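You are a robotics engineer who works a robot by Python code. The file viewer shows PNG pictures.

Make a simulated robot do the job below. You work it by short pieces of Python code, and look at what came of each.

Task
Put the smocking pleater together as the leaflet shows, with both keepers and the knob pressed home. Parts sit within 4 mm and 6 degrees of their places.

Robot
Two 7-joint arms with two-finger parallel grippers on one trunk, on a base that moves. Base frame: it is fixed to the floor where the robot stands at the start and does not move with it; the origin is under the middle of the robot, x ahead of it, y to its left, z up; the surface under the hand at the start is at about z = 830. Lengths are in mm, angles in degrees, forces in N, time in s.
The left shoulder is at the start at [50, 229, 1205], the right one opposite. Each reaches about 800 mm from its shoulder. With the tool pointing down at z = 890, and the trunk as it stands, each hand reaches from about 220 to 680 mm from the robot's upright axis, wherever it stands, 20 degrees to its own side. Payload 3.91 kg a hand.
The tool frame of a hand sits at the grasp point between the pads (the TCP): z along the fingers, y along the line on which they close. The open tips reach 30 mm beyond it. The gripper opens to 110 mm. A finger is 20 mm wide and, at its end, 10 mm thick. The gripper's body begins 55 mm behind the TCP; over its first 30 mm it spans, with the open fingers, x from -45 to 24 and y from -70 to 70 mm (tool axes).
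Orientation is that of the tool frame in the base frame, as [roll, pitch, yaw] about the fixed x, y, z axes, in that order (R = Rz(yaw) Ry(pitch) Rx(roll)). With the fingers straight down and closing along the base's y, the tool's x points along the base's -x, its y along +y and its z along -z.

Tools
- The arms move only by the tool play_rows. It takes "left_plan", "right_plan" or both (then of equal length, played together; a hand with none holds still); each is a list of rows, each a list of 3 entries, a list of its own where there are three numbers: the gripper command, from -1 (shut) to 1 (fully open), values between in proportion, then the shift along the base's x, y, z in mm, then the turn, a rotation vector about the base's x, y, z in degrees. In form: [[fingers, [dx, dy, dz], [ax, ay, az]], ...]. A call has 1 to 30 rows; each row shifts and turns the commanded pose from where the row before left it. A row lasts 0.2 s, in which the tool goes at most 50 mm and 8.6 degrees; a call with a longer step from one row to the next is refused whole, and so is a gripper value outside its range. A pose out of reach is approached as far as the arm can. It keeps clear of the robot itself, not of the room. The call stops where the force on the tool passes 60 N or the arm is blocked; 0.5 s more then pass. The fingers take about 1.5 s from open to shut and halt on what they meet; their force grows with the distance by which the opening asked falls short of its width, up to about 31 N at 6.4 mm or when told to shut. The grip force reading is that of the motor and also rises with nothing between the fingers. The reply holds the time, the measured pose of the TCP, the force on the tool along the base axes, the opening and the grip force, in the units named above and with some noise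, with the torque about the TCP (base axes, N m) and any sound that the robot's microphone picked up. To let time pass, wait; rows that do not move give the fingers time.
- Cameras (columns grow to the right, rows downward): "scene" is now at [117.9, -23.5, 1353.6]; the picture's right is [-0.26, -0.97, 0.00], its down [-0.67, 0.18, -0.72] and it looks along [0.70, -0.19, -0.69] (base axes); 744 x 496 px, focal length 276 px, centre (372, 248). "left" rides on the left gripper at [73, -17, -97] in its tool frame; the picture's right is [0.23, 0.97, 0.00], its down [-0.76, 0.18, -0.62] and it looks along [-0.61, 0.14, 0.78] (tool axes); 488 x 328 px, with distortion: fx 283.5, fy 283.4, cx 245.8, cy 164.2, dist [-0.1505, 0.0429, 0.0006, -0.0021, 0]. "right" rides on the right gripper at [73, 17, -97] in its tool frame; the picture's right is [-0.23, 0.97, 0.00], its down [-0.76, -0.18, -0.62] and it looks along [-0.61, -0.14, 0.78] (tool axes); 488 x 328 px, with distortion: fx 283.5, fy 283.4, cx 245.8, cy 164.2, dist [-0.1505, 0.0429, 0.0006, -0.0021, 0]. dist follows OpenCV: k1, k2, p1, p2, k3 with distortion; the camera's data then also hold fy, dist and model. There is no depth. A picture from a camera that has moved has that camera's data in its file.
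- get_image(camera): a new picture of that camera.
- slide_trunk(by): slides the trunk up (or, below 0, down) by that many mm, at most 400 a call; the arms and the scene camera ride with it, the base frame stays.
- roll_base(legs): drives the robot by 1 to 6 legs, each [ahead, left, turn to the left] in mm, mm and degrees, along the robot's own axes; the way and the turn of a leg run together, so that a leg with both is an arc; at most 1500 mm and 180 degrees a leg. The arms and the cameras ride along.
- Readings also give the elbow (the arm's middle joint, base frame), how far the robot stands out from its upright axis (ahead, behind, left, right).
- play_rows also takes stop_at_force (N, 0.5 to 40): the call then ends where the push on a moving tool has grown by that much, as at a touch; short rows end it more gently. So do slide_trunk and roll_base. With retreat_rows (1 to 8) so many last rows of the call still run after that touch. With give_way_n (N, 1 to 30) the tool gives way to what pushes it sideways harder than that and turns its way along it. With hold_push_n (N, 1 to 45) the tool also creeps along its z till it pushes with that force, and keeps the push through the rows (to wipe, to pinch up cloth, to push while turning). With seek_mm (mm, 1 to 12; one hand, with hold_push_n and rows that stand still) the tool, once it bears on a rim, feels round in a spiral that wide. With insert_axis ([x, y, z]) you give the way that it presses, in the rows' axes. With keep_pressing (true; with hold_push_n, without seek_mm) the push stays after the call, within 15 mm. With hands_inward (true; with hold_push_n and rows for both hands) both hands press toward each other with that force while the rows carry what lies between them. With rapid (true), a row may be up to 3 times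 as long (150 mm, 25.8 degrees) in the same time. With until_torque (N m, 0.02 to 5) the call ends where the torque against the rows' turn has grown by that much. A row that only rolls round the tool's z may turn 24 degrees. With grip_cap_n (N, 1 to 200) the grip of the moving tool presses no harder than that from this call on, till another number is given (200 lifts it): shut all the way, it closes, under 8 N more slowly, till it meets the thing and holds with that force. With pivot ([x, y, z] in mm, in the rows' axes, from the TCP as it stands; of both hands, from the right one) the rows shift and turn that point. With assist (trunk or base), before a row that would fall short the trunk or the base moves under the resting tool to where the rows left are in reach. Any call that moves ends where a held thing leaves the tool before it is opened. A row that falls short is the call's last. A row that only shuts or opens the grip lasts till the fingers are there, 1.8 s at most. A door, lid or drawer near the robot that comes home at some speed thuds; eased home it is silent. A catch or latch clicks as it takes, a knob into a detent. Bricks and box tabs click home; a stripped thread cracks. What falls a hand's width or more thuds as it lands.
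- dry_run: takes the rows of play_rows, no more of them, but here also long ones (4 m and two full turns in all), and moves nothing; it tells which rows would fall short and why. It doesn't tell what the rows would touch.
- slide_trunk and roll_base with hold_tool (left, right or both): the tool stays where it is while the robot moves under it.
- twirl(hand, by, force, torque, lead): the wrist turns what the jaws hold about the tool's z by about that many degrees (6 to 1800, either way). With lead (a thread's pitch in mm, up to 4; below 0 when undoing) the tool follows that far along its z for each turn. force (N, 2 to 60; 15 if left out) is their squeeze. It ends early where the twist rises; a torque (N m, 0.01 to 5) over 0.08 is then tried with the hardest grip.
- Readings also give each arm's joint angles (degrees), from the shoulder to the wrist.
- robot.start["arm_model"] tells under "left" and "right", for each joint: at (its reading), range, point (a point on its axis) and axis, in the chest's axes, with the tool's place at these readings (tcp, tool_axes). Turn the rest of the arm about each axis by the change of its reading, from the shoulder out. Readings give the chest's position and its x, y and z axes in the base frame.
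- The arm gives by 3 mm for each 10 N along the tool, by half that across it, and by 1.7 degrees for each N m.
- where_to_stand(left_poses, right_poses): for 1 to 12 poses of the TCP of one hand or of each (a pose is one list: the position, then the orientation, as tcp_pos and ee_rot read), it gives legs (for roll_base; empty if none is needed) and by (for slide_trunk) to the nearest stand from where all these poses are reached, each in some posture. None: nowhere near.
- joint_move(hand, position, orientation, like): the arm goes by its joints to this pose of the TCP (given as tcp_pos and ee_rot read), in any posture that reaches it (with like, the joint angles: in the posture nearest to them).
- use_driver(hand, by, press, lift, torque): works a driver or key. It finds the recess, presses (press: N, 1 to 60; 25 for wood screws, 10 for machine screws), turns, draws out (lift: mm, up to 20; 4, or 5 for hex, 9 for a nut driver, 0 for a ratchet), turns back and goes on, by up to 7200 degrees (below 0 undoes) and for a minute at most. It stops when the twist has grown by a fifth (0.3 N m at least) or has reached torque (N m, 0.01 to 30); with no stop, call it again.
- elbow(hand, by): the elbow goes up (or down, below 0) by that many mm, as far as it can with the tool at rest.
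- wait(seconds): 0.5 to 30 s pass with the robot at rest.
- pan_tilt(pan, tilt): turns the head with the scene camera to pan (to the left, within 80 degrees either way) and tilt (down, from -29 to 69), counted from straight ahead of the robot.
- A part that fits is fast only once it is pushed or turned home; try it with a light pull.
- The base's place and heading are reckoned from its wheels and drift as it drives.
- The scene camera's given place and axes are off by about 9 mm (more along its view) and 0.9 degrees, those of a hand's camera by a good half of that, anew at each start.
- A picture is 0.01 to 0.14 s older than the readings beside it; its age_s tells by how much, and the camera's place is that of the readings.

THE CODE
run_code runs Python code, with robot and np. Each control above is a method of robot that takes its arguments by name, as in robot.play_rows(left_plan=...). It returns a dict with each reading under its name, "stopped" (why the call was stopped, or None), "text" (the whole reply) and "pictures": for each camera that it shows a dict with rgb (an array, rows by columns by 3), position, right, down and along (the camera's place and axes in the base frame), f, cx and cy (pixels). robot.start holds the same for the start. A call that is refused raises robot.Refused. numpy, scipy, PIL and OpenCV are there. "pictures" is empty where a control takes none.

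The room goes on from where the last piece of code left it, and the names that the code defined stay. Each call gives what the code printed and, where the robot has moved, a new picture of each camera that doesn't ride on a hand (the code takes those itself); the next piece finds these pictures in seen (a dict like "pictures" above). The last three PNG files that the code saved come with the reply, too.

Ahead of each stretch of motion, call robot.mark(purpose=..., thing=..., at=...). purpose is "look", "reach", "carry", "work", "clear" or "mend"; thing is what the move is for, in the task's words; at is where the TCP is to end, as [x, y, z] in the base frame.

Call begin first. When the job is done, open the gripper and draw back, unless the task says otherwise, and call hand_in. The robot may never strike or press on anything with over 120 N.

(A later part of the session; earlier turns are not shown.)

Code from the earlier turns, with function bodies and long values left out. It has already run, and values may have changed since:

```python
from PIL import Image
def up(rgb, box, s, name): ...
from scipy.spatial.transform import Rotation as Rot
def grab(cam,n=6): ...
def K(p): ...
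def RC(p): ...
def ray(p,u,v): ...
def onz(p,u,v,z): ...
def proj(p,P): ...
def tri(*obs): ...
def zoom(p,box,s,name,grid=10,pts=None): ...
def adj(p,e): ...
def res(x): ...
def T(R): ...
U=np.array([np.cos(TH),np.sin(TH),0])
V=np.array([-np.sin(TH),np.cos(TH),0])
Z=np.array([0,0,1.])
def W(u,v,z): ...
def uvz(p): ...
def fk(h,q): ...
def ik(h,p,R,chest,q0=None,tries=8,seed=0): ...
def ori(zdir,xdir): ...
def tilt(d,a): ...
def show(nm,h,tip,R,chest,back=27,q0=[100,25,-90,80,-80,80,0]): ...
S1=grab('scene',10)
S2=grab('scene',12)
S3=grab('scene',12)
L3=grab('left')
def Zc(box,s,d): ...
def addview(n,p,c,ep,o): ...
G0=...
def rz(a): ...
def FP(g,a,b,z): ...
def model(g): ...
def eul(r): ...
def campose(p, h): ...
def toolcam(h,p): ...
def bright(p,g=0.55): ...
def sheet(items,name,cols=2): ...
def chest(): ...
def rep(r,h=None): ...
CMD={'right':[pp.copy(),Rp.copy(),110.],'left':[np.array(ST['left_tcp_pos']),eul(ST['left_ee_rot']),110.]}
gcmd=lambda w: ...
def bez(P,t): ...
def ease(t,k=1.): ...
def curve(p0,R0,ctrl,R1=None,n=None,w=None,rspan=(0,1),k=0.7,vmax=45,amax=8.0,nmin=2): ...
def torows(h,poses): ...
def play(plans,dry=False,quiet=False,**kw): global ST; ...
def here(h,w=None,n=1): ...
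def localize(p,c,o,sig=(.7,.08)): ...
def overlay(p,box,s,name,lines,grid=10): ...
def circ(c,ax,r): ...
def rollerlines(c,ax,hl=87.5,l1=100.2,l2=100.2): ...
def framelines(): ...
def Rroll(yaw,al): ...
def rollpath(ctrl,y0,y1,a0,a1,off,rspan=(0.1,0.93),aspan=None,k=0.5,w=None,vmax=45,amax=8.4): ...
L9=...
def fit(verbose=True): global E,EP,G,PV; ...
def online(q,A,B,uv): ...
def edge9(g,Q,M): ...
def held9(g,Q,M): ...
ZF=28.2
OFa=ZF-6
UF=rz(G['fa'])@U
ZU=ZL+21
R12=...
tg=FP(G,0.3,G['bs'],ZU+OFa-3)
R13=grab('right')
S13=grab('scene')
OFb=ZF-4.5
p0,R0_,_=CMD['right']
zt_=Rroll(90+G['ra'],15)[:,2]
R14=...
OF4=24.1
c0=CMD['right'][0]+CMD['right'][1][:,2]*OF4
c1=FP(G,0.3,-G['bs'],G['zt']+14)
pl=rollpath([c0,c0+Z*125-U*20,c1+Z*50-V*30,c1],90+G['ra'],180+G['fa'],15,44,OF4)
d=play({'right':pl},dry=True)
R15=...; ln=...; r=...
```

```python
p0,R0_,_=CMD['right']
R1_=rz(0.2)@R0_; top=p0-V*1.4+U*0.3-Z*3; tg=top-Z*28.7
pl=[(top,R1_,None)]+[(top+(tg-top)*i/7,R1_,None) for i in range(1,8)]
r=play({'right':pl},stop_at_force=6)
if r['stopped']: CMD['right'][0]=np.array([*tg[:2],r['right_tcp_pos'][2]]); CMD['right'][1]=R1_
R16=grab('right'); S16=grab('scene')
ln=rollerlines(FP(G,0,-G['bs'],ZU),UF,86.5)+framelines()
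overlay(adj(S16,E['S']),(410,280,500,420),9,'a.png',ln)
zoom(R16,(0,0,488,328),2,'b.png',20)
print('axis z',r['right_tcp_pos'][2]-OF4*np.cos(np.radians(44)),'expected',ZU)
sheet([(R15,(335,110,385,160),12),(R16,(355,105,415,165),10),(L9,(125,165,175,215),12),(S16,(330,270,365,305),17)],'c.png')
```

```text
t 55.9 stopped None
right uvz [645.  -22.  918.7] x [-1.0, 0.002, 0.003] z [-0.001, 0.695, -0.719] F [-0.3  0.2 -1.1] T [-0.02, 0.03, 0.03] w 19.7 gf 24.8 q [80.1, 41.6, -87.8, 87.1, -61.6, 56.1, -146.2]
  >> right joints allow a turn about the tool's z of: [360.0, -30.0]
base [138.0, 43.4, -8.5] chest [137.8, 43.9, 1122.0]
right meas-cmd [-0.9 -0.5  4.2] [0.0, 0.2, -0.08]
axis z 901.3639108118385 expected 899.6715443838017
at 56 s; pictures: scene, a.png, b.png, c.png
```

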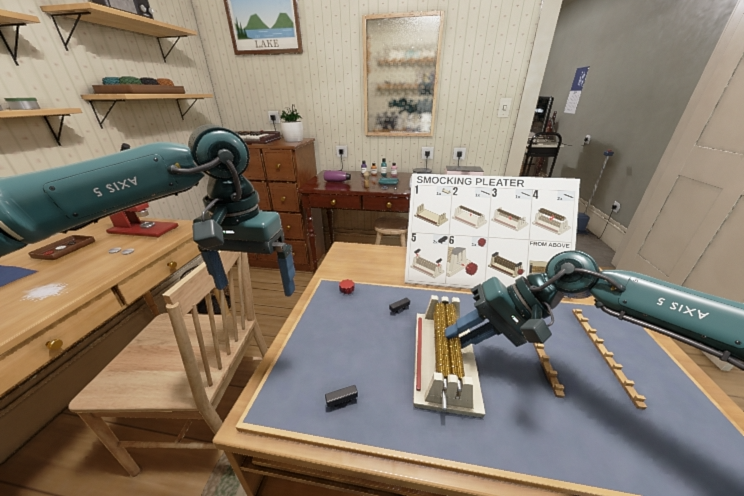

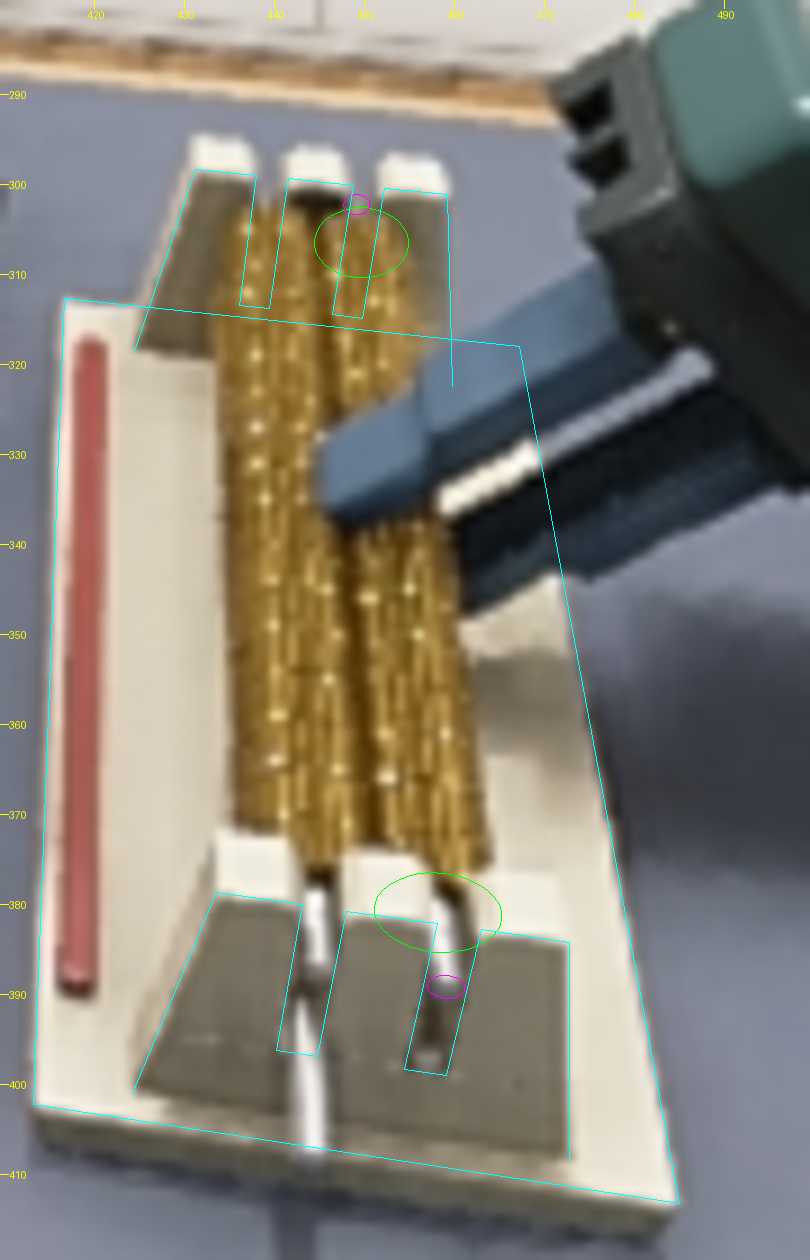

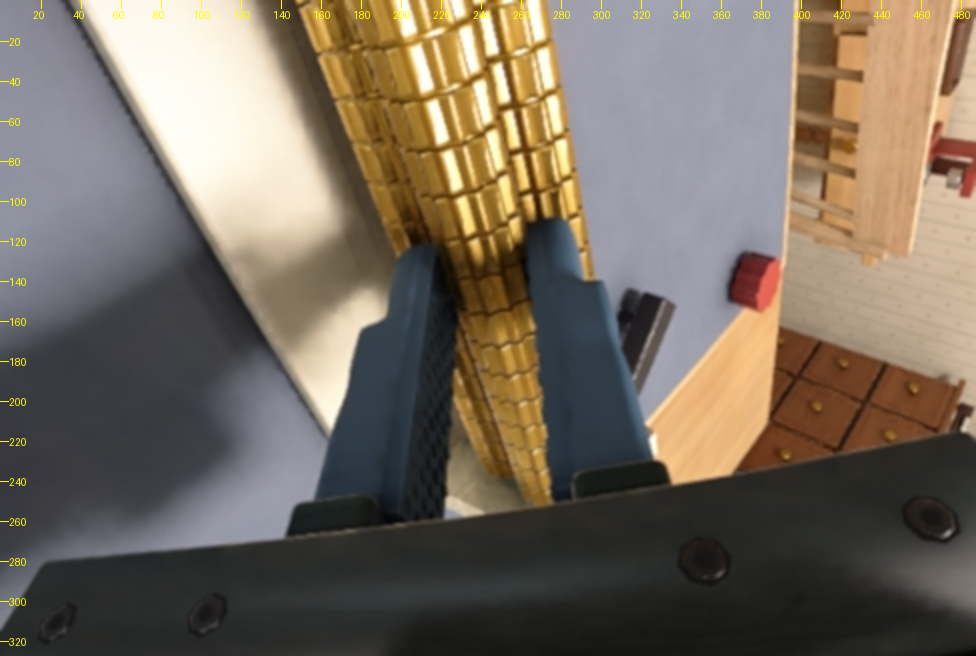

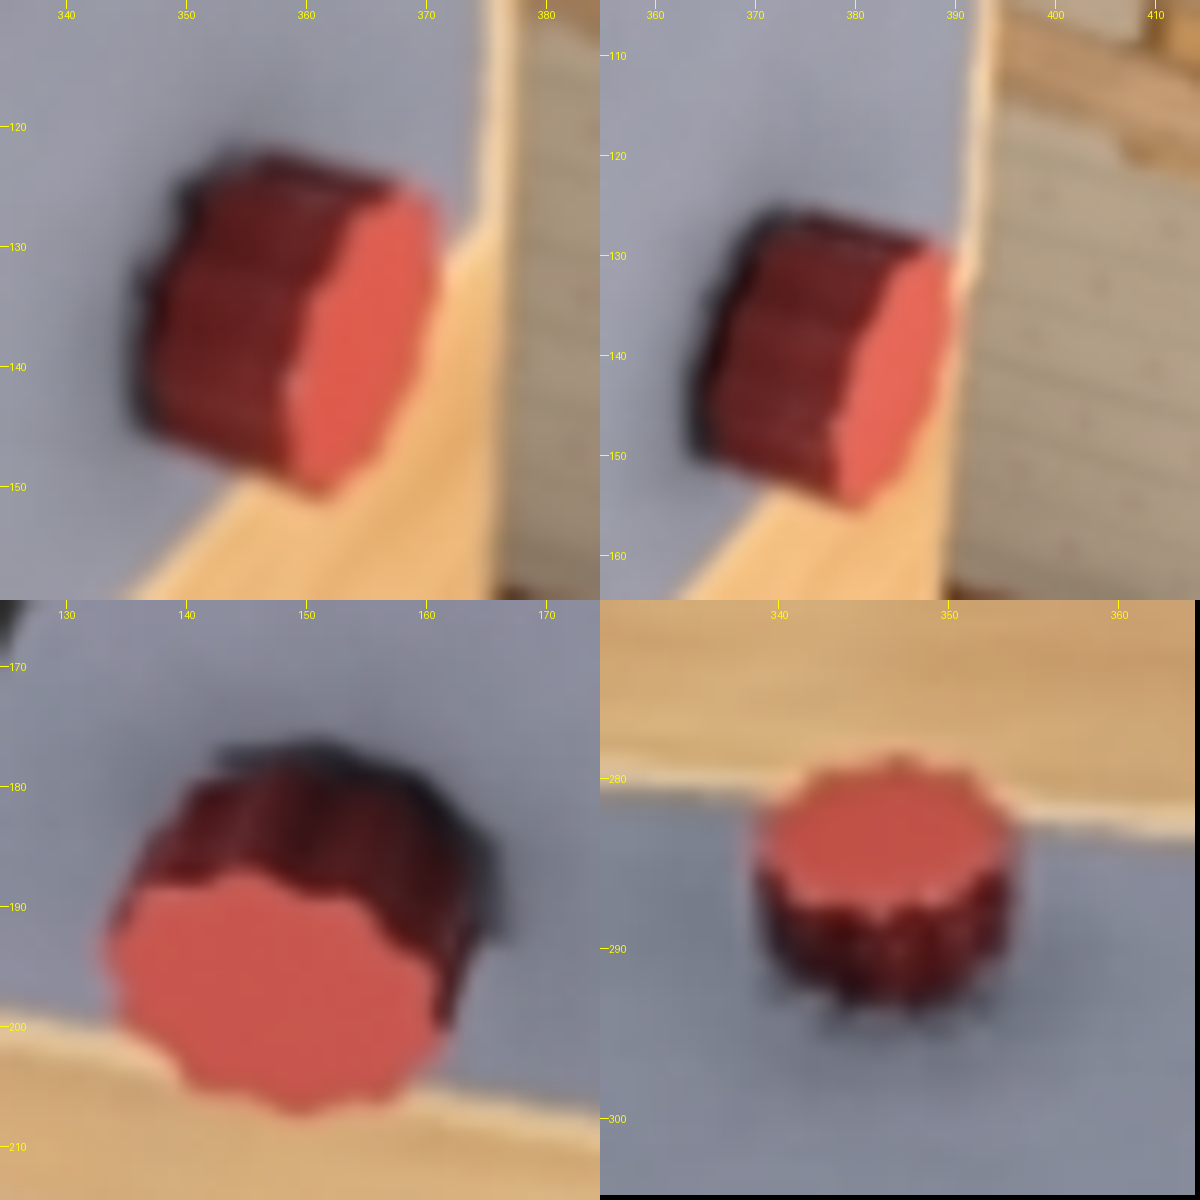

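```python
R16=grab('right',12)
sheet([(bright(R15,.45),(335,110,385,160),12),(bright(R16,.45),(355,115,405,165),12),(bright(R16,.4),(295,135,355,200),9),(bright(R12,.4),(330,150,400,215),8)],'a.png')
sheet([(bright(S16,.4),(318,378,366,418),13),(bright(S16,.4),(382,290,418,322),16),(bright(S1,.4),(225,310,270,350),13),(bright(S2,.4),(464,400,500,430),16)],'b.png')
```

```text
at 56 s; pictures: a.png, b.png
```

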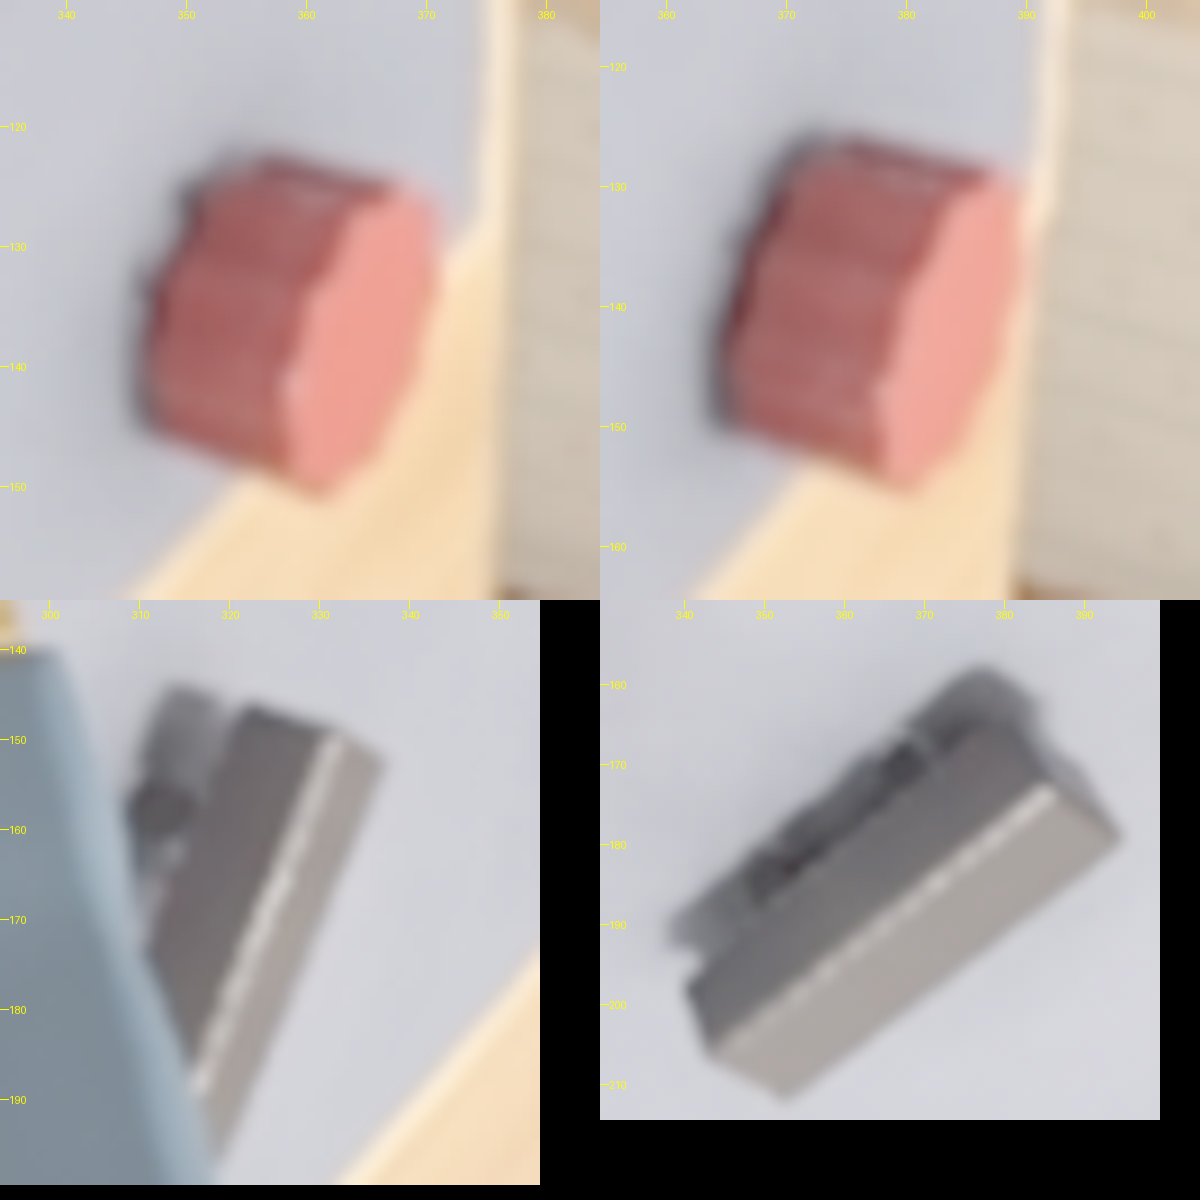

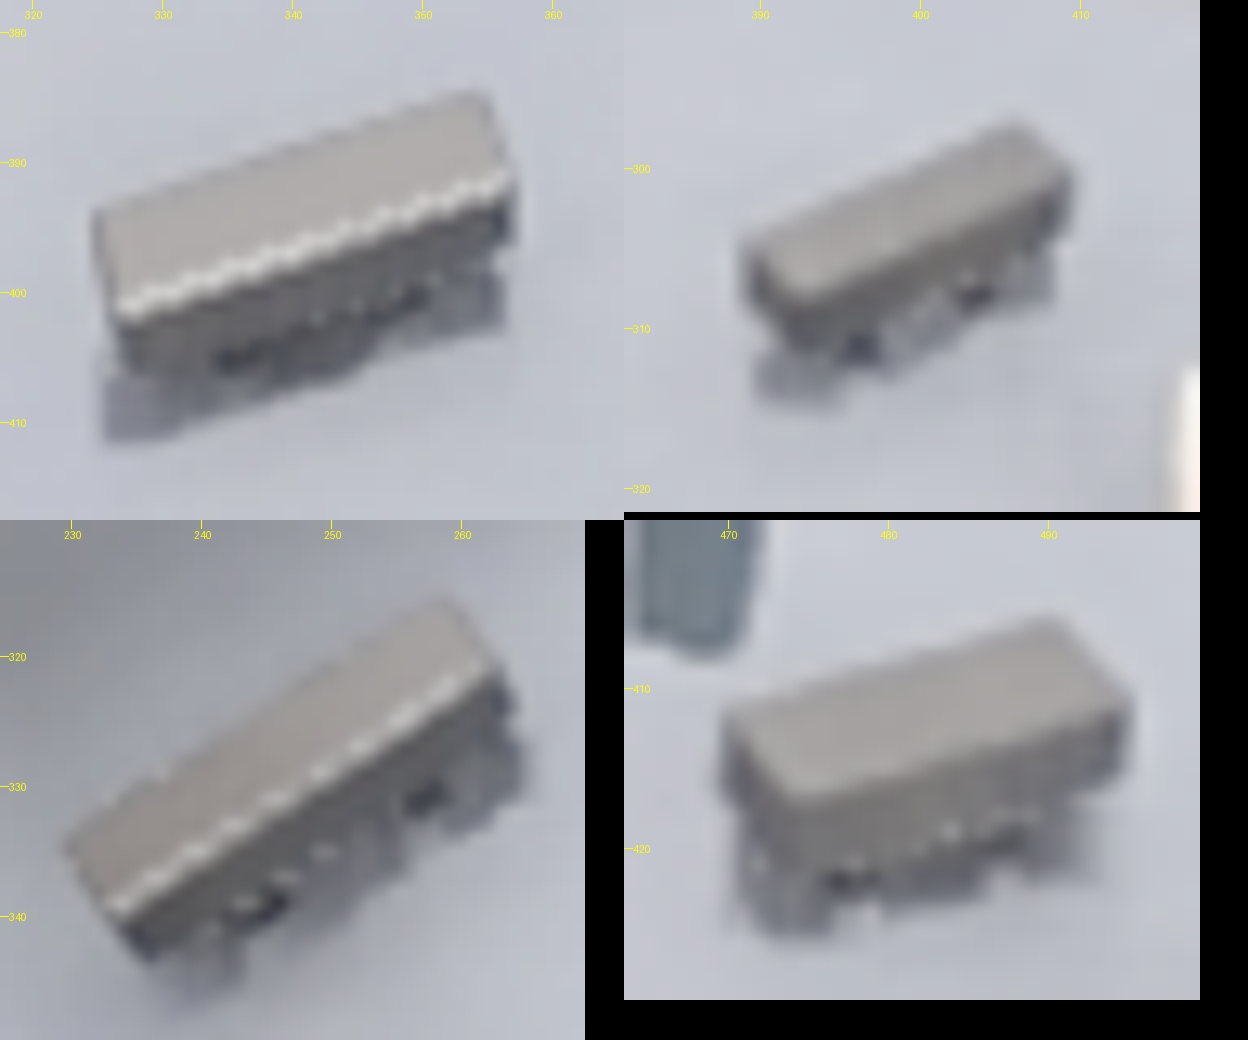

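```python
model0=model
def model(g):
    M=model0(g)
    for k in 'AB':
        for n in ('fl','fr','nr','nl'): M['k'+k+n+'b']=M['k'+k+n]-Z*g.get('kh',12)
    for n in ('bNL','bNR'): M[n+'b']=M[n]-Z*(g['zb']-g.get('zm',845))
    return M
G0.update(kh=12,zm=845)
addview('R15',R15,'R',1,{'knob':(364.9,137.7)})
addview('R16',R16,'R',1,{'knob':(383.5,142.1),**Zc((295,135),9,{'kBnl':(340,130),'kBfl':(387,165),'kBnlb':(246,100)})})
addview('R12',R12,'R',1,{**Zc((330,150),8,{'kBnr':(106,456),'kBfr':(186,503),'kBfl':(526,238),'kBnl':(452,186),'kBnrb':(82,389)}),**Zc((150,100),5,{'bFL':(857,402),'FitR':(366,690),'FotR':(383,735)})})
addview('L9',L9,'L',1,{'knob':(147.2,197.3)})
addview('S16',S16,'S',1,{'knob':(346.2,283.4),**Zc((318,378),13,{'kAfl':(93,209),'kAfr':(489,88),'kAnr':(516,178),'kAnl':(113,316),'kAnlb':(120,377)}),**Zc((410,280),9,{'bNL':(33,1104),'bNR':(677,1203),'NotL':(216,892),'NotR':(569,941),'bFL':(64,298),'NobR':(571,1160)})})
addview('S3',S3,'S',1,Zc((400,295),9,{'bNLb':(125,1030),'bNRb':(757,1120)}))
fit()
M=model(G)
kc=M['knob']
def knoblines(c,ax=Z,r=18.5,h=21): return [(circ(c,ax,r),(0,255,0)),(circ(c-ax*h,ax,r),(0,255,255))]
ims=[]
for i,(p,v,c,box,s) in enumerate([(R15,'R15','R',(335,110,385,160),12),(R16,'R16','R',(355,115,405,165),12),(L9,'L9','L',(125,165,175,215),12),(L3,'L3','L',(232,175,282,225),12)]):
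    overlay(bright(adj(p,E[c]+PV[v]),.6),box,s,'a.png',knoblines(kc)); ims.append(np.array(Image.open('a.png')))
Image.fromarray(np.vstack([np.hstack(ims[:2]),np.hstack(ims[2:])])).save('a.png')
```

```text
cost 147.20970400795133 680
fu 645.5(0.5), fv 7.3(0.2), fa -0.2(0.1), La 104.6(0.2), b0 -54.9(0.2), b1 54.6(0.2), zb 856.7(0.8), ai 88.4(0.2), ao 99.8(0.2), zt 914.4(0.7), bt 28.2(0.1), bb 37.4(0.1), bs 10.8(0.2), ws 3.5(0.1), zs 875.0(0.8), r1u 621.3(0.5), r1v -238.1(0.4), r2u 681.3(0.6), r2v -238.1(0.5), r3u 741.3(0.7), r3v -238.7(0.6), r4u 801.8(0.8), r4v -238.4(0.5), ra -0.5(0.1), rz 861.5(0.8), rl 100.1(0.2), rl2 119.5(0.5), kAu 533.0(0.5), kAv 178.8(0.4), kAa 28.7(0.4), kBu 769.8(0.8), kBv 101.9(0.3), kBa 41.2(0.3), kl 25.2(0.1), kw 6.9(0.1), kz 865.5(0.8), nu 822.1(1.2), nv 241.1(0.6), nz 865.7(1.0), xf 9.5(0.1), yf 55.7(0.2), zf 28.4(0.8), h9y 0.4(0.5), h9z 0.8(0.8), h9x -0.4(0.7), kh 11.9(0.4), zm 843.7(1.2)
{'S': [1.12, 1.61, 12.36, -0.32, -0.31, 0.5], 'L': [-5.75, -1.87, 1.03, -0.28, -0.47, 0.07], 'R': [0.53, -4.14, 5.94, -0.08, -0.02, 0.53]} [-0.47, -0.99, -0.06]
edge9 [-0.2  2.4]
held9 [-0.6  0.3 -0.3 -0.6 -0.4  0.7  0.9]
L0 [0.11, -0.15, 0.03, 0.0, -0.04, -0.01] {'bNL': [-1.2, 0.6]}
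R0 [-0.11, 0.04, 0.19, -0.03, -0.01, -0.02] {'FitR': [1.2, 0.6]}
L3 [1.03, 0.3, 0.07, -0.03, 0.05, -0.02] {}
R4 [-0.7, 0.6, 0.35, -0.04, -0.05, -0.0] {}
S4 [-0.05, 0.11, 0.07, -0.04, -0.0, -0.03] {'R4(1, -1)': [-0.1, -1.0]}
R6 [0.18, 0.05, 0.15, 0.01, 0.02, -0.05] {'FitR': [-0.3, 1.0]}
R9 [-0.54, -0.04, -0.47, 0.03, -0.01, -0.04] {'NisLR': [1.1, -0.5]}
R16 [0.13, -1.3, -0.17, 0.05, 0.03, -0.0] {}
at 56 s; pictures: a.png
```

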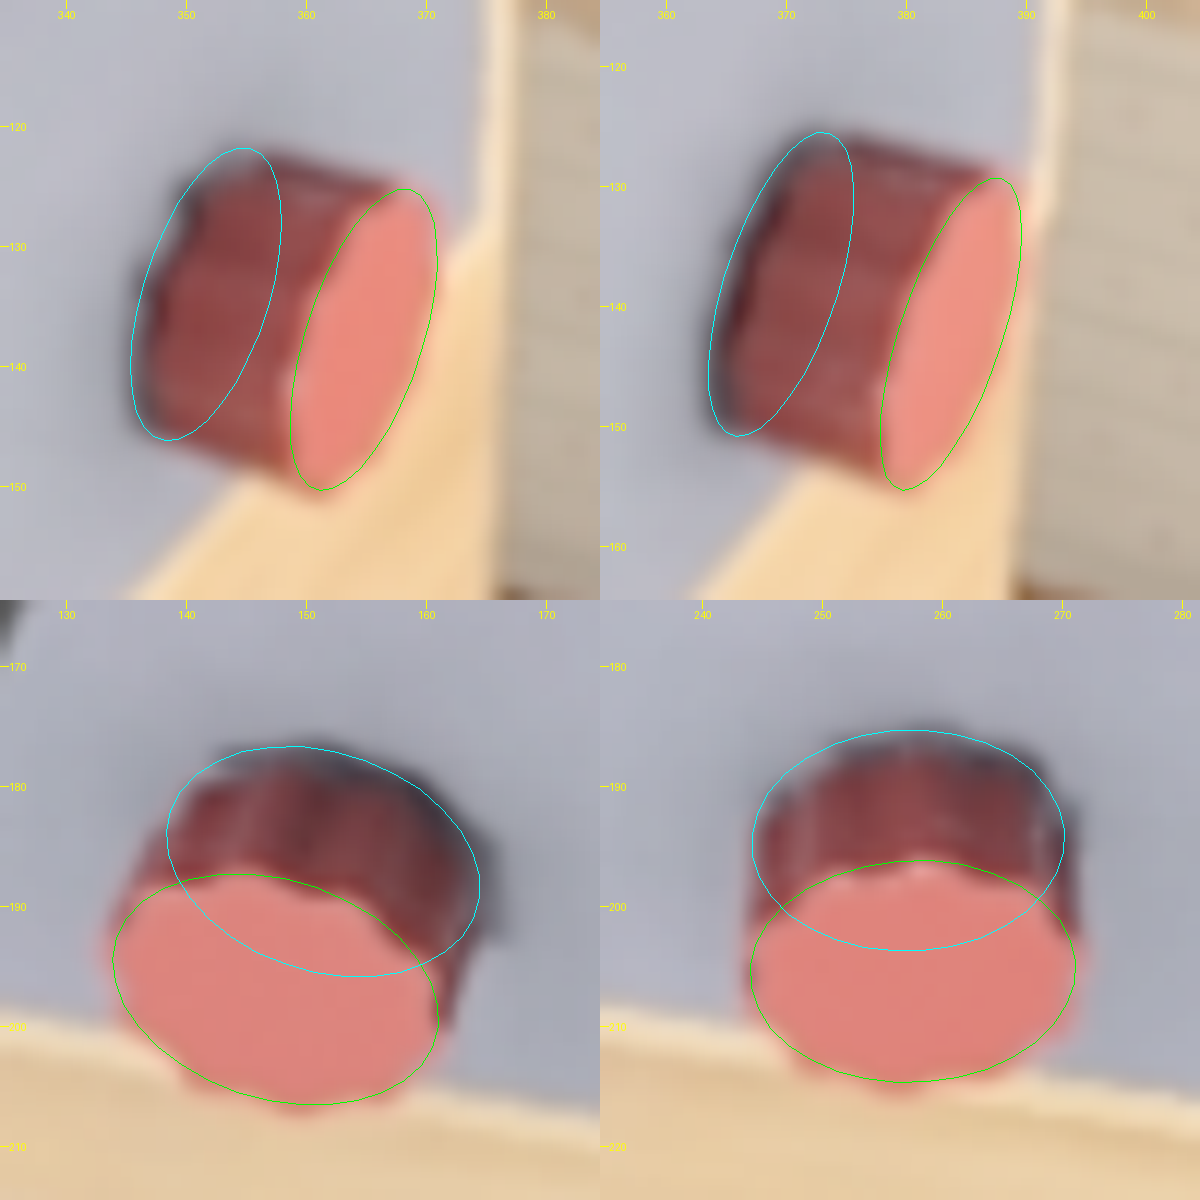

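```python
ZF=G['zf']; ZM=845.5; ZL=G['zs']+3.3; ZU=ZL+21
UF=rz(G['fa'])@U; VF=rz(G['fa'])@V; RF=np.array([UF,VF,Z]).T; OFR=FP(G,0,0,0)
def boxpts(x0,x1,y0,y1,z0,z1,st=6):
    g=[np.linspace(a,b,max(2,int(abs(b-a)/st)+1)) for a,b in((x0,x1),(y0,y1),(z0,z1))]
    return np.array(np.meshgrid(*g)).reshape(3,-1).T
def handpts(h,w):
    sg=-1 if h=='left' else 1
    f=np.vstack([np.vstack([boxpts(-10,10,s*w/2,s*(w/2+10),3,ZF,3),boxpts(-10,10,s*w/2,s*(w/2+16),-55,3,5)]) for s in(1,-1)])
    return {'fing':f,'body':boxpts(-45,28,-76,76,-130,-55,8),'cam':boxpts(52,100,sg*17-24,sg*17+24,-130,-80,8)}
OBS={'base':(-105,105,-55,55,ZM,G['zb']),'bar':(-88,88,45,53,G['zb'],G['zb']+6),'ncheek':(-100,-88,-34,34,G['zb'],G['zt']),'fcheek':(88,100,-34,34,G['zb'],G['zt']),'rollers':(-88,88,-21.3,21.3,ZL-10,ZU+10.5),'mat':(-170,230,-460,320,0,ZM)}
def clear(h,poses,w0=None):
    w=CMD[h][2] if w0 is None else w0; out=[]
    for p,R,w1 in poses:
        w=w if w1 is None else w1; row={}
        for n,X in handpts(h,w).items():
            Y=(X@R.T+p-OFR)@RF; best=(1e9,'')
            for k,b in OBS.items():
                b=np.array(b).reshape(3,2); d=np.linalg.norm(np.maximum(np.maximum(b[:,0]-Y,Y-b[:,1]),0),axis=1).min()
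                best=min(best,(d,k))
            row[n]='%s %.0f'%(best[1],best[0])
        print(uvz(p).round().tolist(),w,row)
dB=rz(G['kBa'])@U; RB=ori(tilt(dB,20),-dB); KOFF=ZF-4/np.cos(np.radians(20))
gB=W(G['kBu'],G['kBv'],G['kz']-4)-RB[:,2]*KOFF
p0,R0_,_=CMD['right']; p0=p0+Z*3
plB=curve(p0,R0_,[p0-R0_[:,2]*55,p0+Z*110+V*10+U*20,gB-RB[:,2]*130+V*15,gB],RB,rspan=(0.12,0.8),k=0.6,w=64,n=14)
plB=[(p,R,28 if i<2 else 64) for i,(p,R,w) in enumerate(plB)]
clear('right',plB)
play({'right':[(p0,R0_,28)]+plB},dry=True)
print(max(np.degrees(Rot.from_matrix(b[1]@a[1].T).magnitude()) for a,b in zip(plB[:-1],plB[1:])))
```

```text
[646.0, -26.0, 924.0] 28 {'fing': 'rollers 3', 'body': 'mat 65', 'cam': 'ncheek 87'}
[647.0, -31.0, 933.0] 28 {'fing': 'rollers 8', 'body': 'mat 74', 'cam': 'ncheek 97'}
[649.0, -33.0, 945.0] 64 {'fing': 'rollers 24', 'body': 'mat 88', 'cam': 'ncheek 107'}
[653.0, -31.0, 959.0] 64 {'fing': 'rollers 25', 'body': 'fcheek 98', 'cam': 'ncheek 116'}
[660.0, -24.0, 972.0] 64 {'fing': 'rollers 29', 'body': 'fcheek 105', 'cam': 'ncheek 123'}
[670.0, -11.0, 983.0] 64 {'fing': 'rollers 34', 'body': 'fcheek 110', 'cam': 'ncheek 127'}
[682.0, 6.0, 989.0] 64 {'fing': 'rollers 36', 'body': 'fcheek 113', 'cam': 'ncheek 128'}
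[696.0, 26.0, 988.0] 64 {'fing': 'rollers 39', 'body': 'fcheek 109', 'cam': 'ncheek 126'}
[711.0, 45.0, 981.0] 64 {'fing': 'fcheek 30', 'body': 'fcheek 100', 'cam': 'rollers 114'}
[726.0, 63.0, 966.0] 64 {'fing': 'fcheek 20', 'body': 'fcheek 91', 'cam': 'rollers 97'}
[739.0, 78.0, 946.0] 64 {'fing': 'fcheek 19', 'body': 'fcheek 74', 'cam': 'rollers 77'}
[750.0, 88.0, 923.0] 64 {'fing': 'fcheek 25', 'body': 'fcheek 51', 'cam': 'rollers 55'}
[758.0, 94.0, 902.0] 64 {'fing': 'mat 26', 'body': 'fcheek 29', 'cam': 'rollers 33'}
[764.0, 96.0, 884.0] 64 {'fing': 'mat 9', 'body': 'fcheek 13', 'cam': 'rollers 15'}
15 rows right hand would fall short: row 14, 15 (row 14: joint 7 at its end (1 is at the shoulder); short by 3.0 mm and 0.0 degrees; another posture of the arm reaches the last pose; with assist the robot looks for a place from which the rows are in reach)
7.7853394467982
at 56 s; pictures: scene
```

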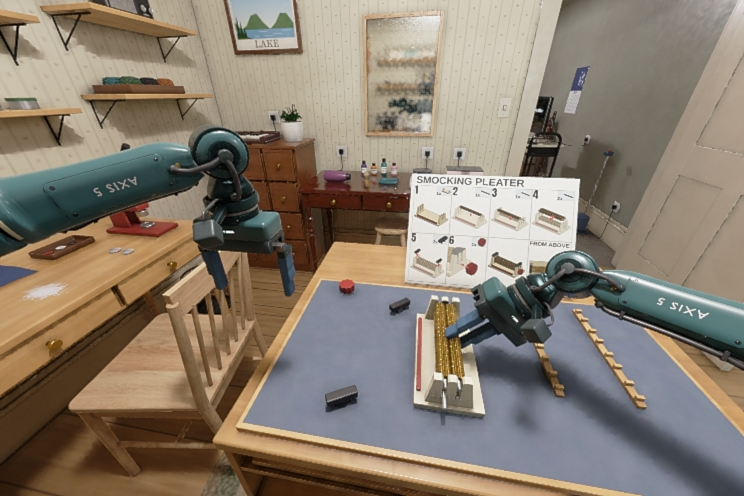

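```python
p0,R0_,_=CMD['right']; p0=p0+Z*3
pw=W(735,-160,1005)
pl=curve(p0,R0_,[p0-R0_[:,2]*90,pw],R0_,k=0.8,w=28,n=7)
clear('right',pl[:3])
d=play({'right':[(p0,R0_,28)]+pl},dry=True)
if 'every row is in reach' in d['text']:
    robot.mark(purpose="clear",thing="back upper roller",at=pw.tolist())
    r=play({'right':[(p0,R0_,28)],},quiet=True); print(r['right_gripper_width'],r['right_contact_force'],r['stopped'])
    r=play({'right':pl})
    S17=grab('scene'); R17=grab('right')
    ln=rollerlines(FP(G,0,-G['bs'],ZU),UF,86.5)+rollerlines(FP(G,0,G['bs'],ZU),UF,86.5)+framelines()
    overlay(adj(S17,E['S']),(405,280,495,425),9,'a.png',ln)
    overlay(adj(R17,E['R']),(0,0,488,328),3,'b.png',ln,20)
dA=rz(G['kAa'])@U; RA=ori(-Z,-dA); gA=W(G['kAu'],G['kAv'],G['kz']-10+ZF)
lp,lR,_=CMD['left']
plA=curve(lp,lR,[gA+Z*140,gA],RA,rspan=(0,0.7),k=0.7,w=66,n=10)
clear('left',plA[-4:]); play({'left':plA},dry=True)
```

```text
[646.0, -31.0, 927.0] 28 {'fing': 'rollers 6', 'body': 'mat 68', 'cam': 'ncheek 92'}
[650.0, -49.0, 943.0] 28 {'fing': 'rollers 24', 'body': 'mat 85', 'cam': 'ncheek 117'}
[660.0, -74.0, 963.0] 28 {'fing': 'rollers 52', 'body': 'mat 104', 'cam': 'ncheek 148'}
8 rows every row is in reach
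28.0 [0.4, 0.1, -0.1] None
t 58.4 stopped None
right uvz [ 733.7 -159.3 1007.3] x [-1.0, 0.002, 0.003] z [-0.001, 0.697, -0.717] F [-0.3 -0.2  0.9] T [-0.01, -0.0, 0.0] w 28.0 gf 0.0 q [88.4, 38.2, -81.5, 51.4, -52.7, 84.7, -166.8]
  >> right joints allow a turn about the tool's z of: [360.0, 0.0]
base [138.0, 43.4, -8.5] chest [138.0, 44.0, 1121.5]
right meas-cmd [-1.3  0.7  2.3] [0.2, 0.2, -0.08]
[537.0, 188.0, 944.0] 66 {'fing': 'mat 70', 'body': 'ncheek 107', 'cam': 'ncheek 143'}
[534.0, 182.0, 919.0] 66 {'fing': 'mat 45', 'body': 'ncheek 84', 'cam': 'ncheek 121'}
[533.0, 179.0, 898.0] 66 {'fing': 'mat 24', 'body': 'ncheek 69', 'cam': 'ncheek 106'}
[533.0, 179.0, 884.0] 66 {'fing': 'mat 10', 'body': 'ncheek 62', 'cam': 'ncheek 99'}
10 rows every row is in reach
at 58 s; pictures: scene, a.png, b.png
```

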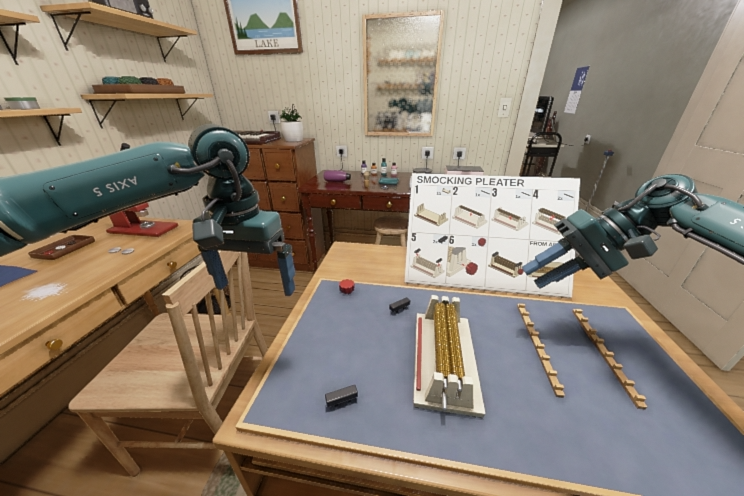

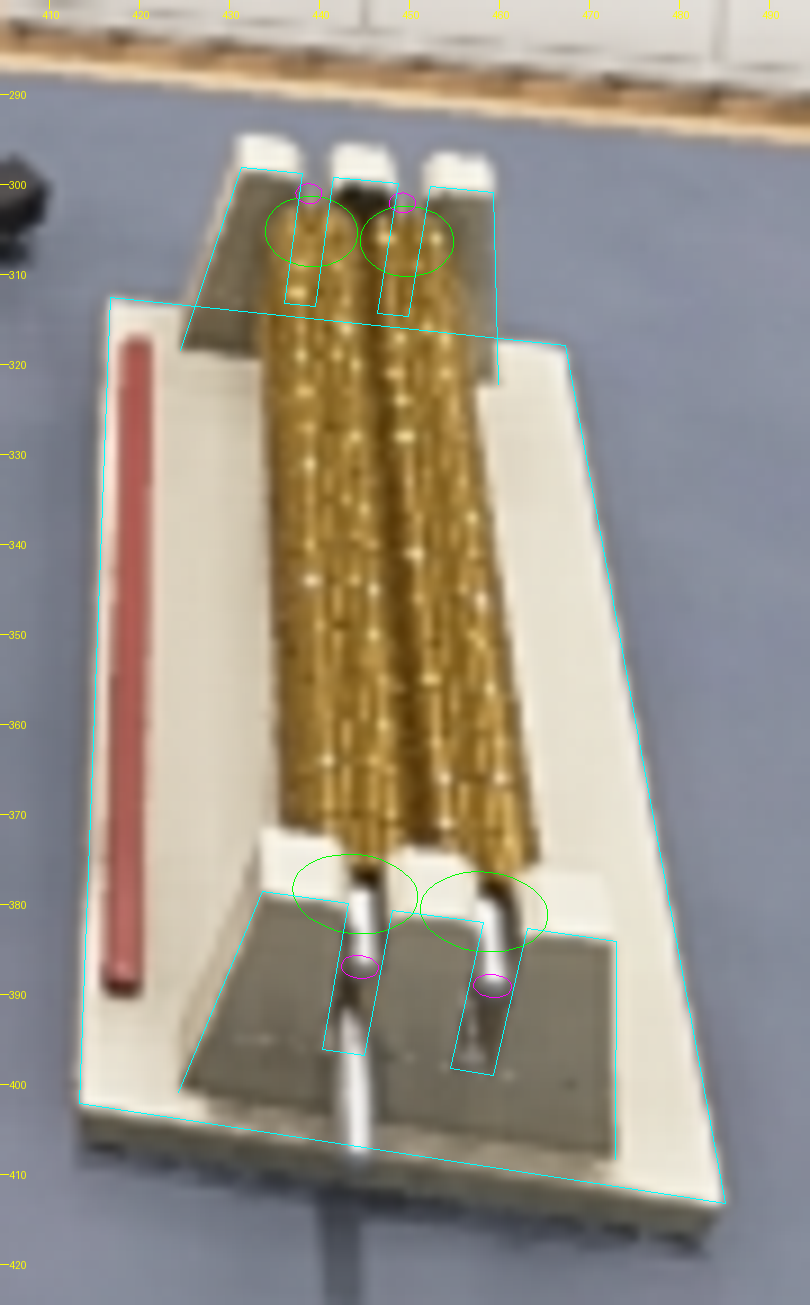

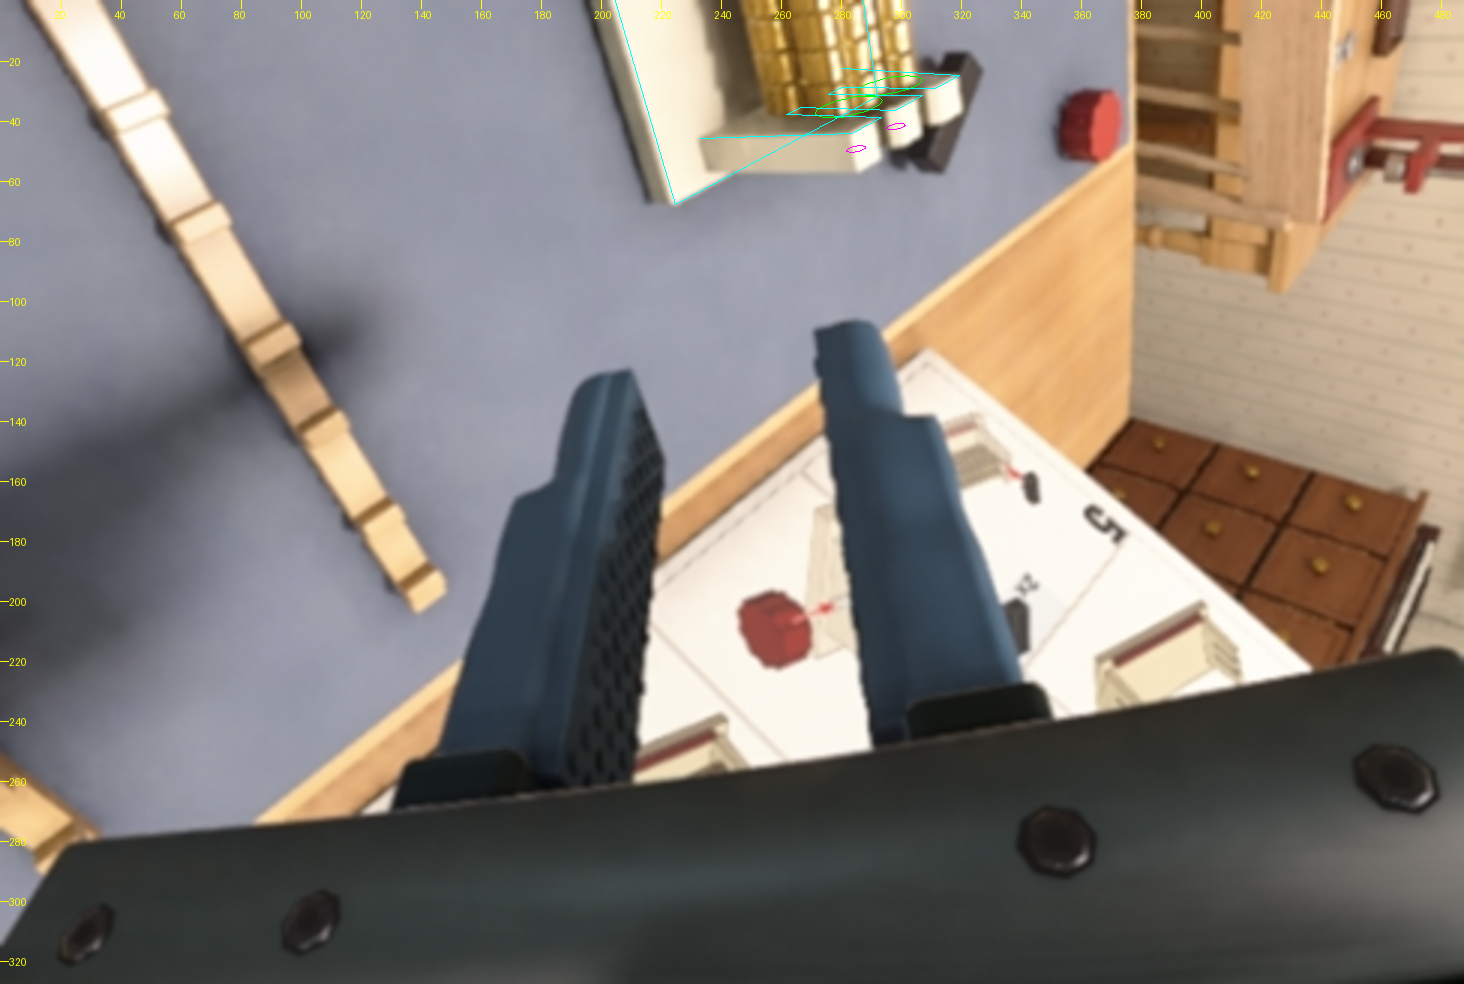

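```python
robot.mark(purpose="reach",thing="near keeper",at=gA.tolist())
r=play({'left':plA})
L18=grab('left'); S18=grab('scene')
M=model(G)
def keeperlines(k): return [([M['k'+k+n] for n in('fl','fr','nr','nl','fl')],(0,255,0)),([M['k'+k+n+'b'] for n in('nr','nl')],(0,255,255))]
overlay(bright(adj(L18,E['L']),.7),(130,50,370,200),6,'a.png',keeperlines('A'))
zoom(L18,(0,0,488,328),2,'b.png',20)
```

```text
t 60.8 stopped None
left uvz [532.9 176.6 884.7] x [-0.877, -0.48, -0.003] z [0.003, 0.002, -1.0] F [ 0.3 -0.4  0.2] T [0.0, -0.01, 0.01] w 65.8 gf 0.1 q [89.5, 35.8, -99.0, 111.6, -94.0, 81.5, -75.5]
  >> left joints allow a turn about the tool's z of: [90.0, -250.0]
base [138.0, 43.4, -8.5] chest [138.1, 42.9, 1125.5]
left meas-cmd [-0.1 -2.1  0.8] [0.1, -0.18, 0.03]
at 61 s; pictures: scene, a.png, b.png
```

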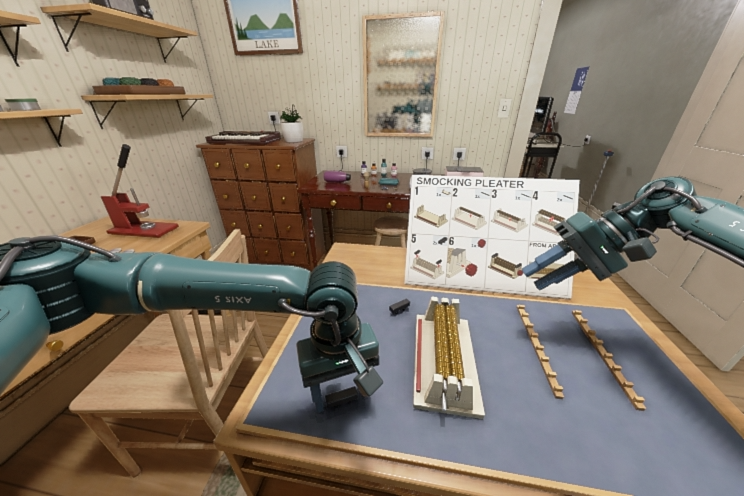

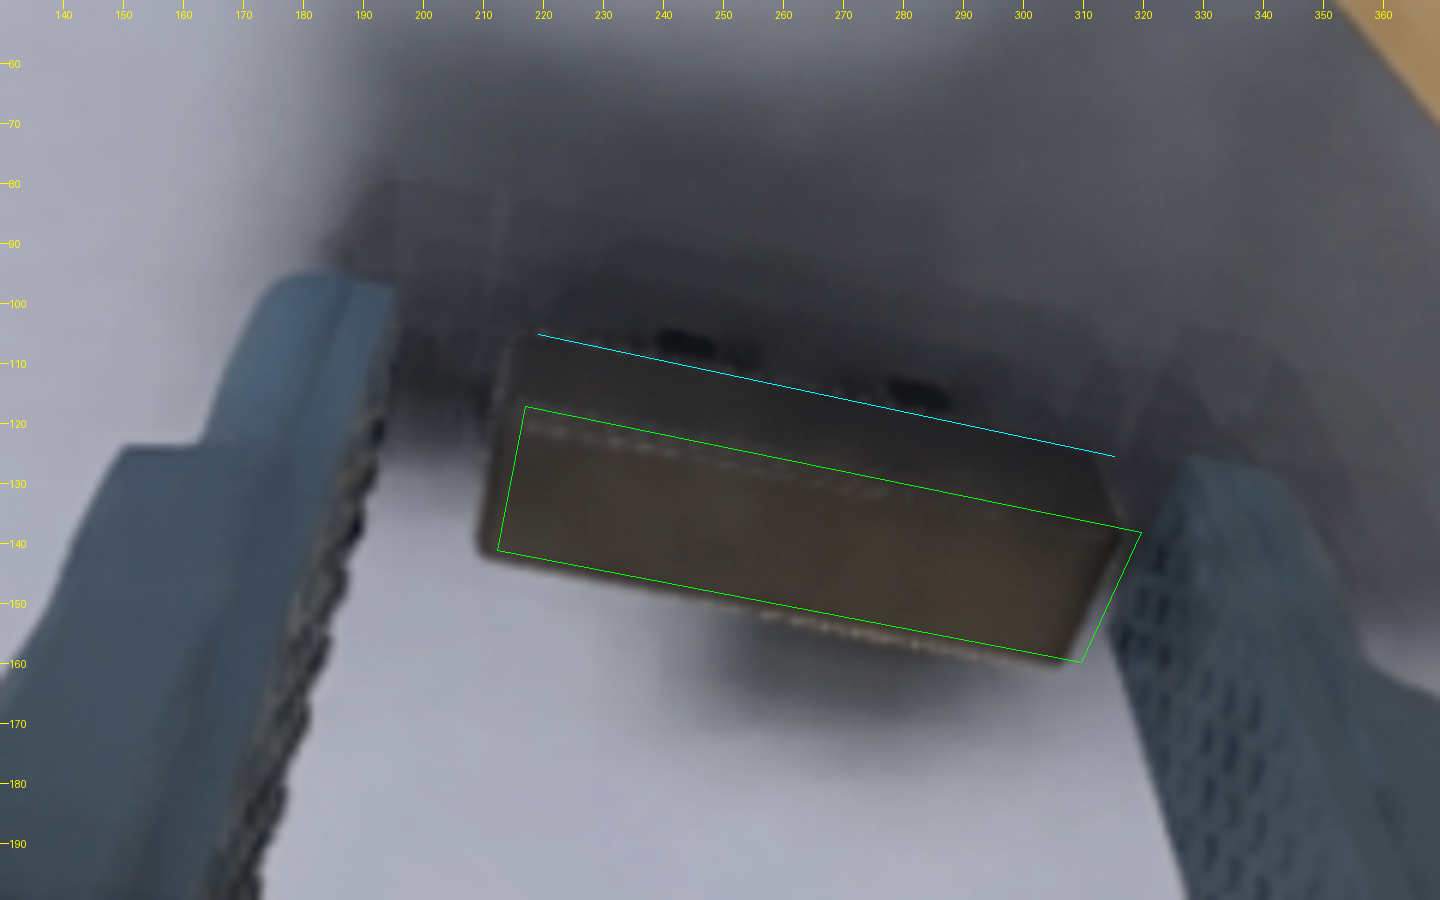

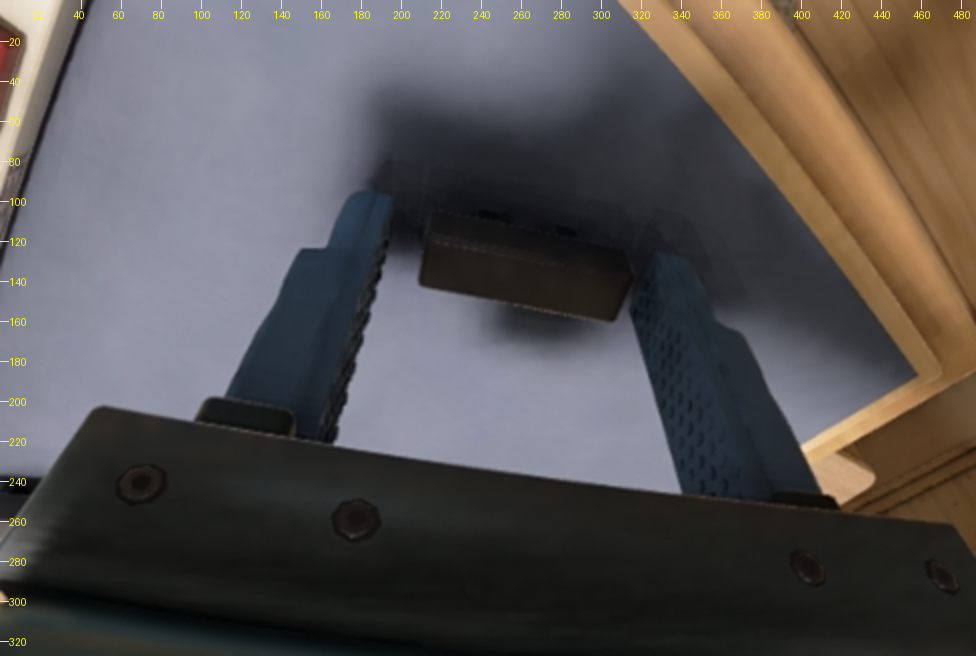

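```python
r=play({'left':here('left',41)})
L19=grab('left')
AC=(G['ai']+G['ao'])/2
if 46<r['left_gripper_width']<53:
    p0,R0_,_=CMD['left']; RN=ori(-Z,-UF); tN=FP(G,-AC,0,G['zt']+4+20-10+ZF)
    pl=curve(p0,R0_,[p0+Z*110,tN+Z*45+V*25,tN],RN,rspan=(0.1,0.9),k=0.6,n=11)
    clear('left',pl[3:])
    robot.mark(purpose="carry",thing="near keeper",at=(tN-Z*12).tolist())
    r=play({'left':pl})
    L20=grab('left'); S20=grab('scene'); R20=grab('right')
    overlay(bright(adj(L20,E['L']),.7),(150,30,370,200),6,'a.png',framelines())
    overlay(adj(S20,E['S']),(405,330,495,425),11,'b.png',framelines())
    zoom(bright(L19,.6),(150,60,370,200),6,'c.png')
```

```text
t 61.5 stopped None
left uvz [532.8 176.6 884.5] x [-0.877, -0.48, -0.003] z [0.003, 0.002, -1.0] F [ 0.1 -0.1  0.1] T [-0.01, -0.01, 0.01] w 51.0 gf 30.9 q [89.5, 35.8, -99.0, 111.6, -94.0, 81.5, -75.5]
  >> left joints allow a turn about the tool's z of: [90.0, -250.0]
base [138.0, 43.4, -8.5] chest [138.1, 43.0, 1125.5]
left meas-cmd [-0.2 -2.1  0.6] [0.1, -0.18, 0.03]
[538.0, 141.0, 961.0] 41 {'fing': 'ncheek 70', 'body': 'ncheek 103', 'cam': 'ncheek 140'}
[541.0, 116.0, 974.0] 41 {'fing': 'ncheek 53', 'body': 'ncheek 115', 'cam': 'ncheek 148'}
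[544.0, 88.0, 981.0] 41 {'fing': 'ncheek 42', 'body': 'ncheek 122', 'cam': 'ncheek 153'}
[547.0, 61.0, 982.0] 41 {'fing': 'ncheek 39', 'body': 'ncheek 123', 'cam': 'ncheek 154'}
[549.0, 39.0, 978.0] 41 {'fing': 'ncheek 35', 'body': 'ncheek 119', 'cam': 'ncheek 151'}
[551.0, 22.0, 971.0] 41 {'fing': 'ncheek 28', 'body': 'ncheek 112', 'cam': 'ncheek 144'}
[551.0, 12.0, 963.0] 41 {'fing': 'ncheek 20', 'body': 'ncheek 104', 'cam': 'ncheek 137'}
[551.0, 8.0, 957.0] 41 {'fing': 'ncheek 14', 'body': 'ncheek 97', 'cam': 'ncheek 131'}
t 64.1 stopped None
left uvz [551.1   7.1 959. ] x [-1.0, 0.007, -0.003] z [0.003, -0.004, -1.0] F [-0.6  0.3 -1.2] T [0.03, 0.0, 0.01] w 51.0 gf 31.2 q [94.6, 5.2, -91.3, 87.4, -85.6, 89.1, -98.6]
  >> left joints allow a turn about the tool's z of: [70.0, -270.0]
base [138.0, 43.4, -8.5] chest [138.1, 43.0, 1125.5]
left meas-cmd [-0.3 -0.5  2.1] [-0.2, -0.2, -0.2]
at 64 s; pictures: scene, a.png, b.png, c.png
```

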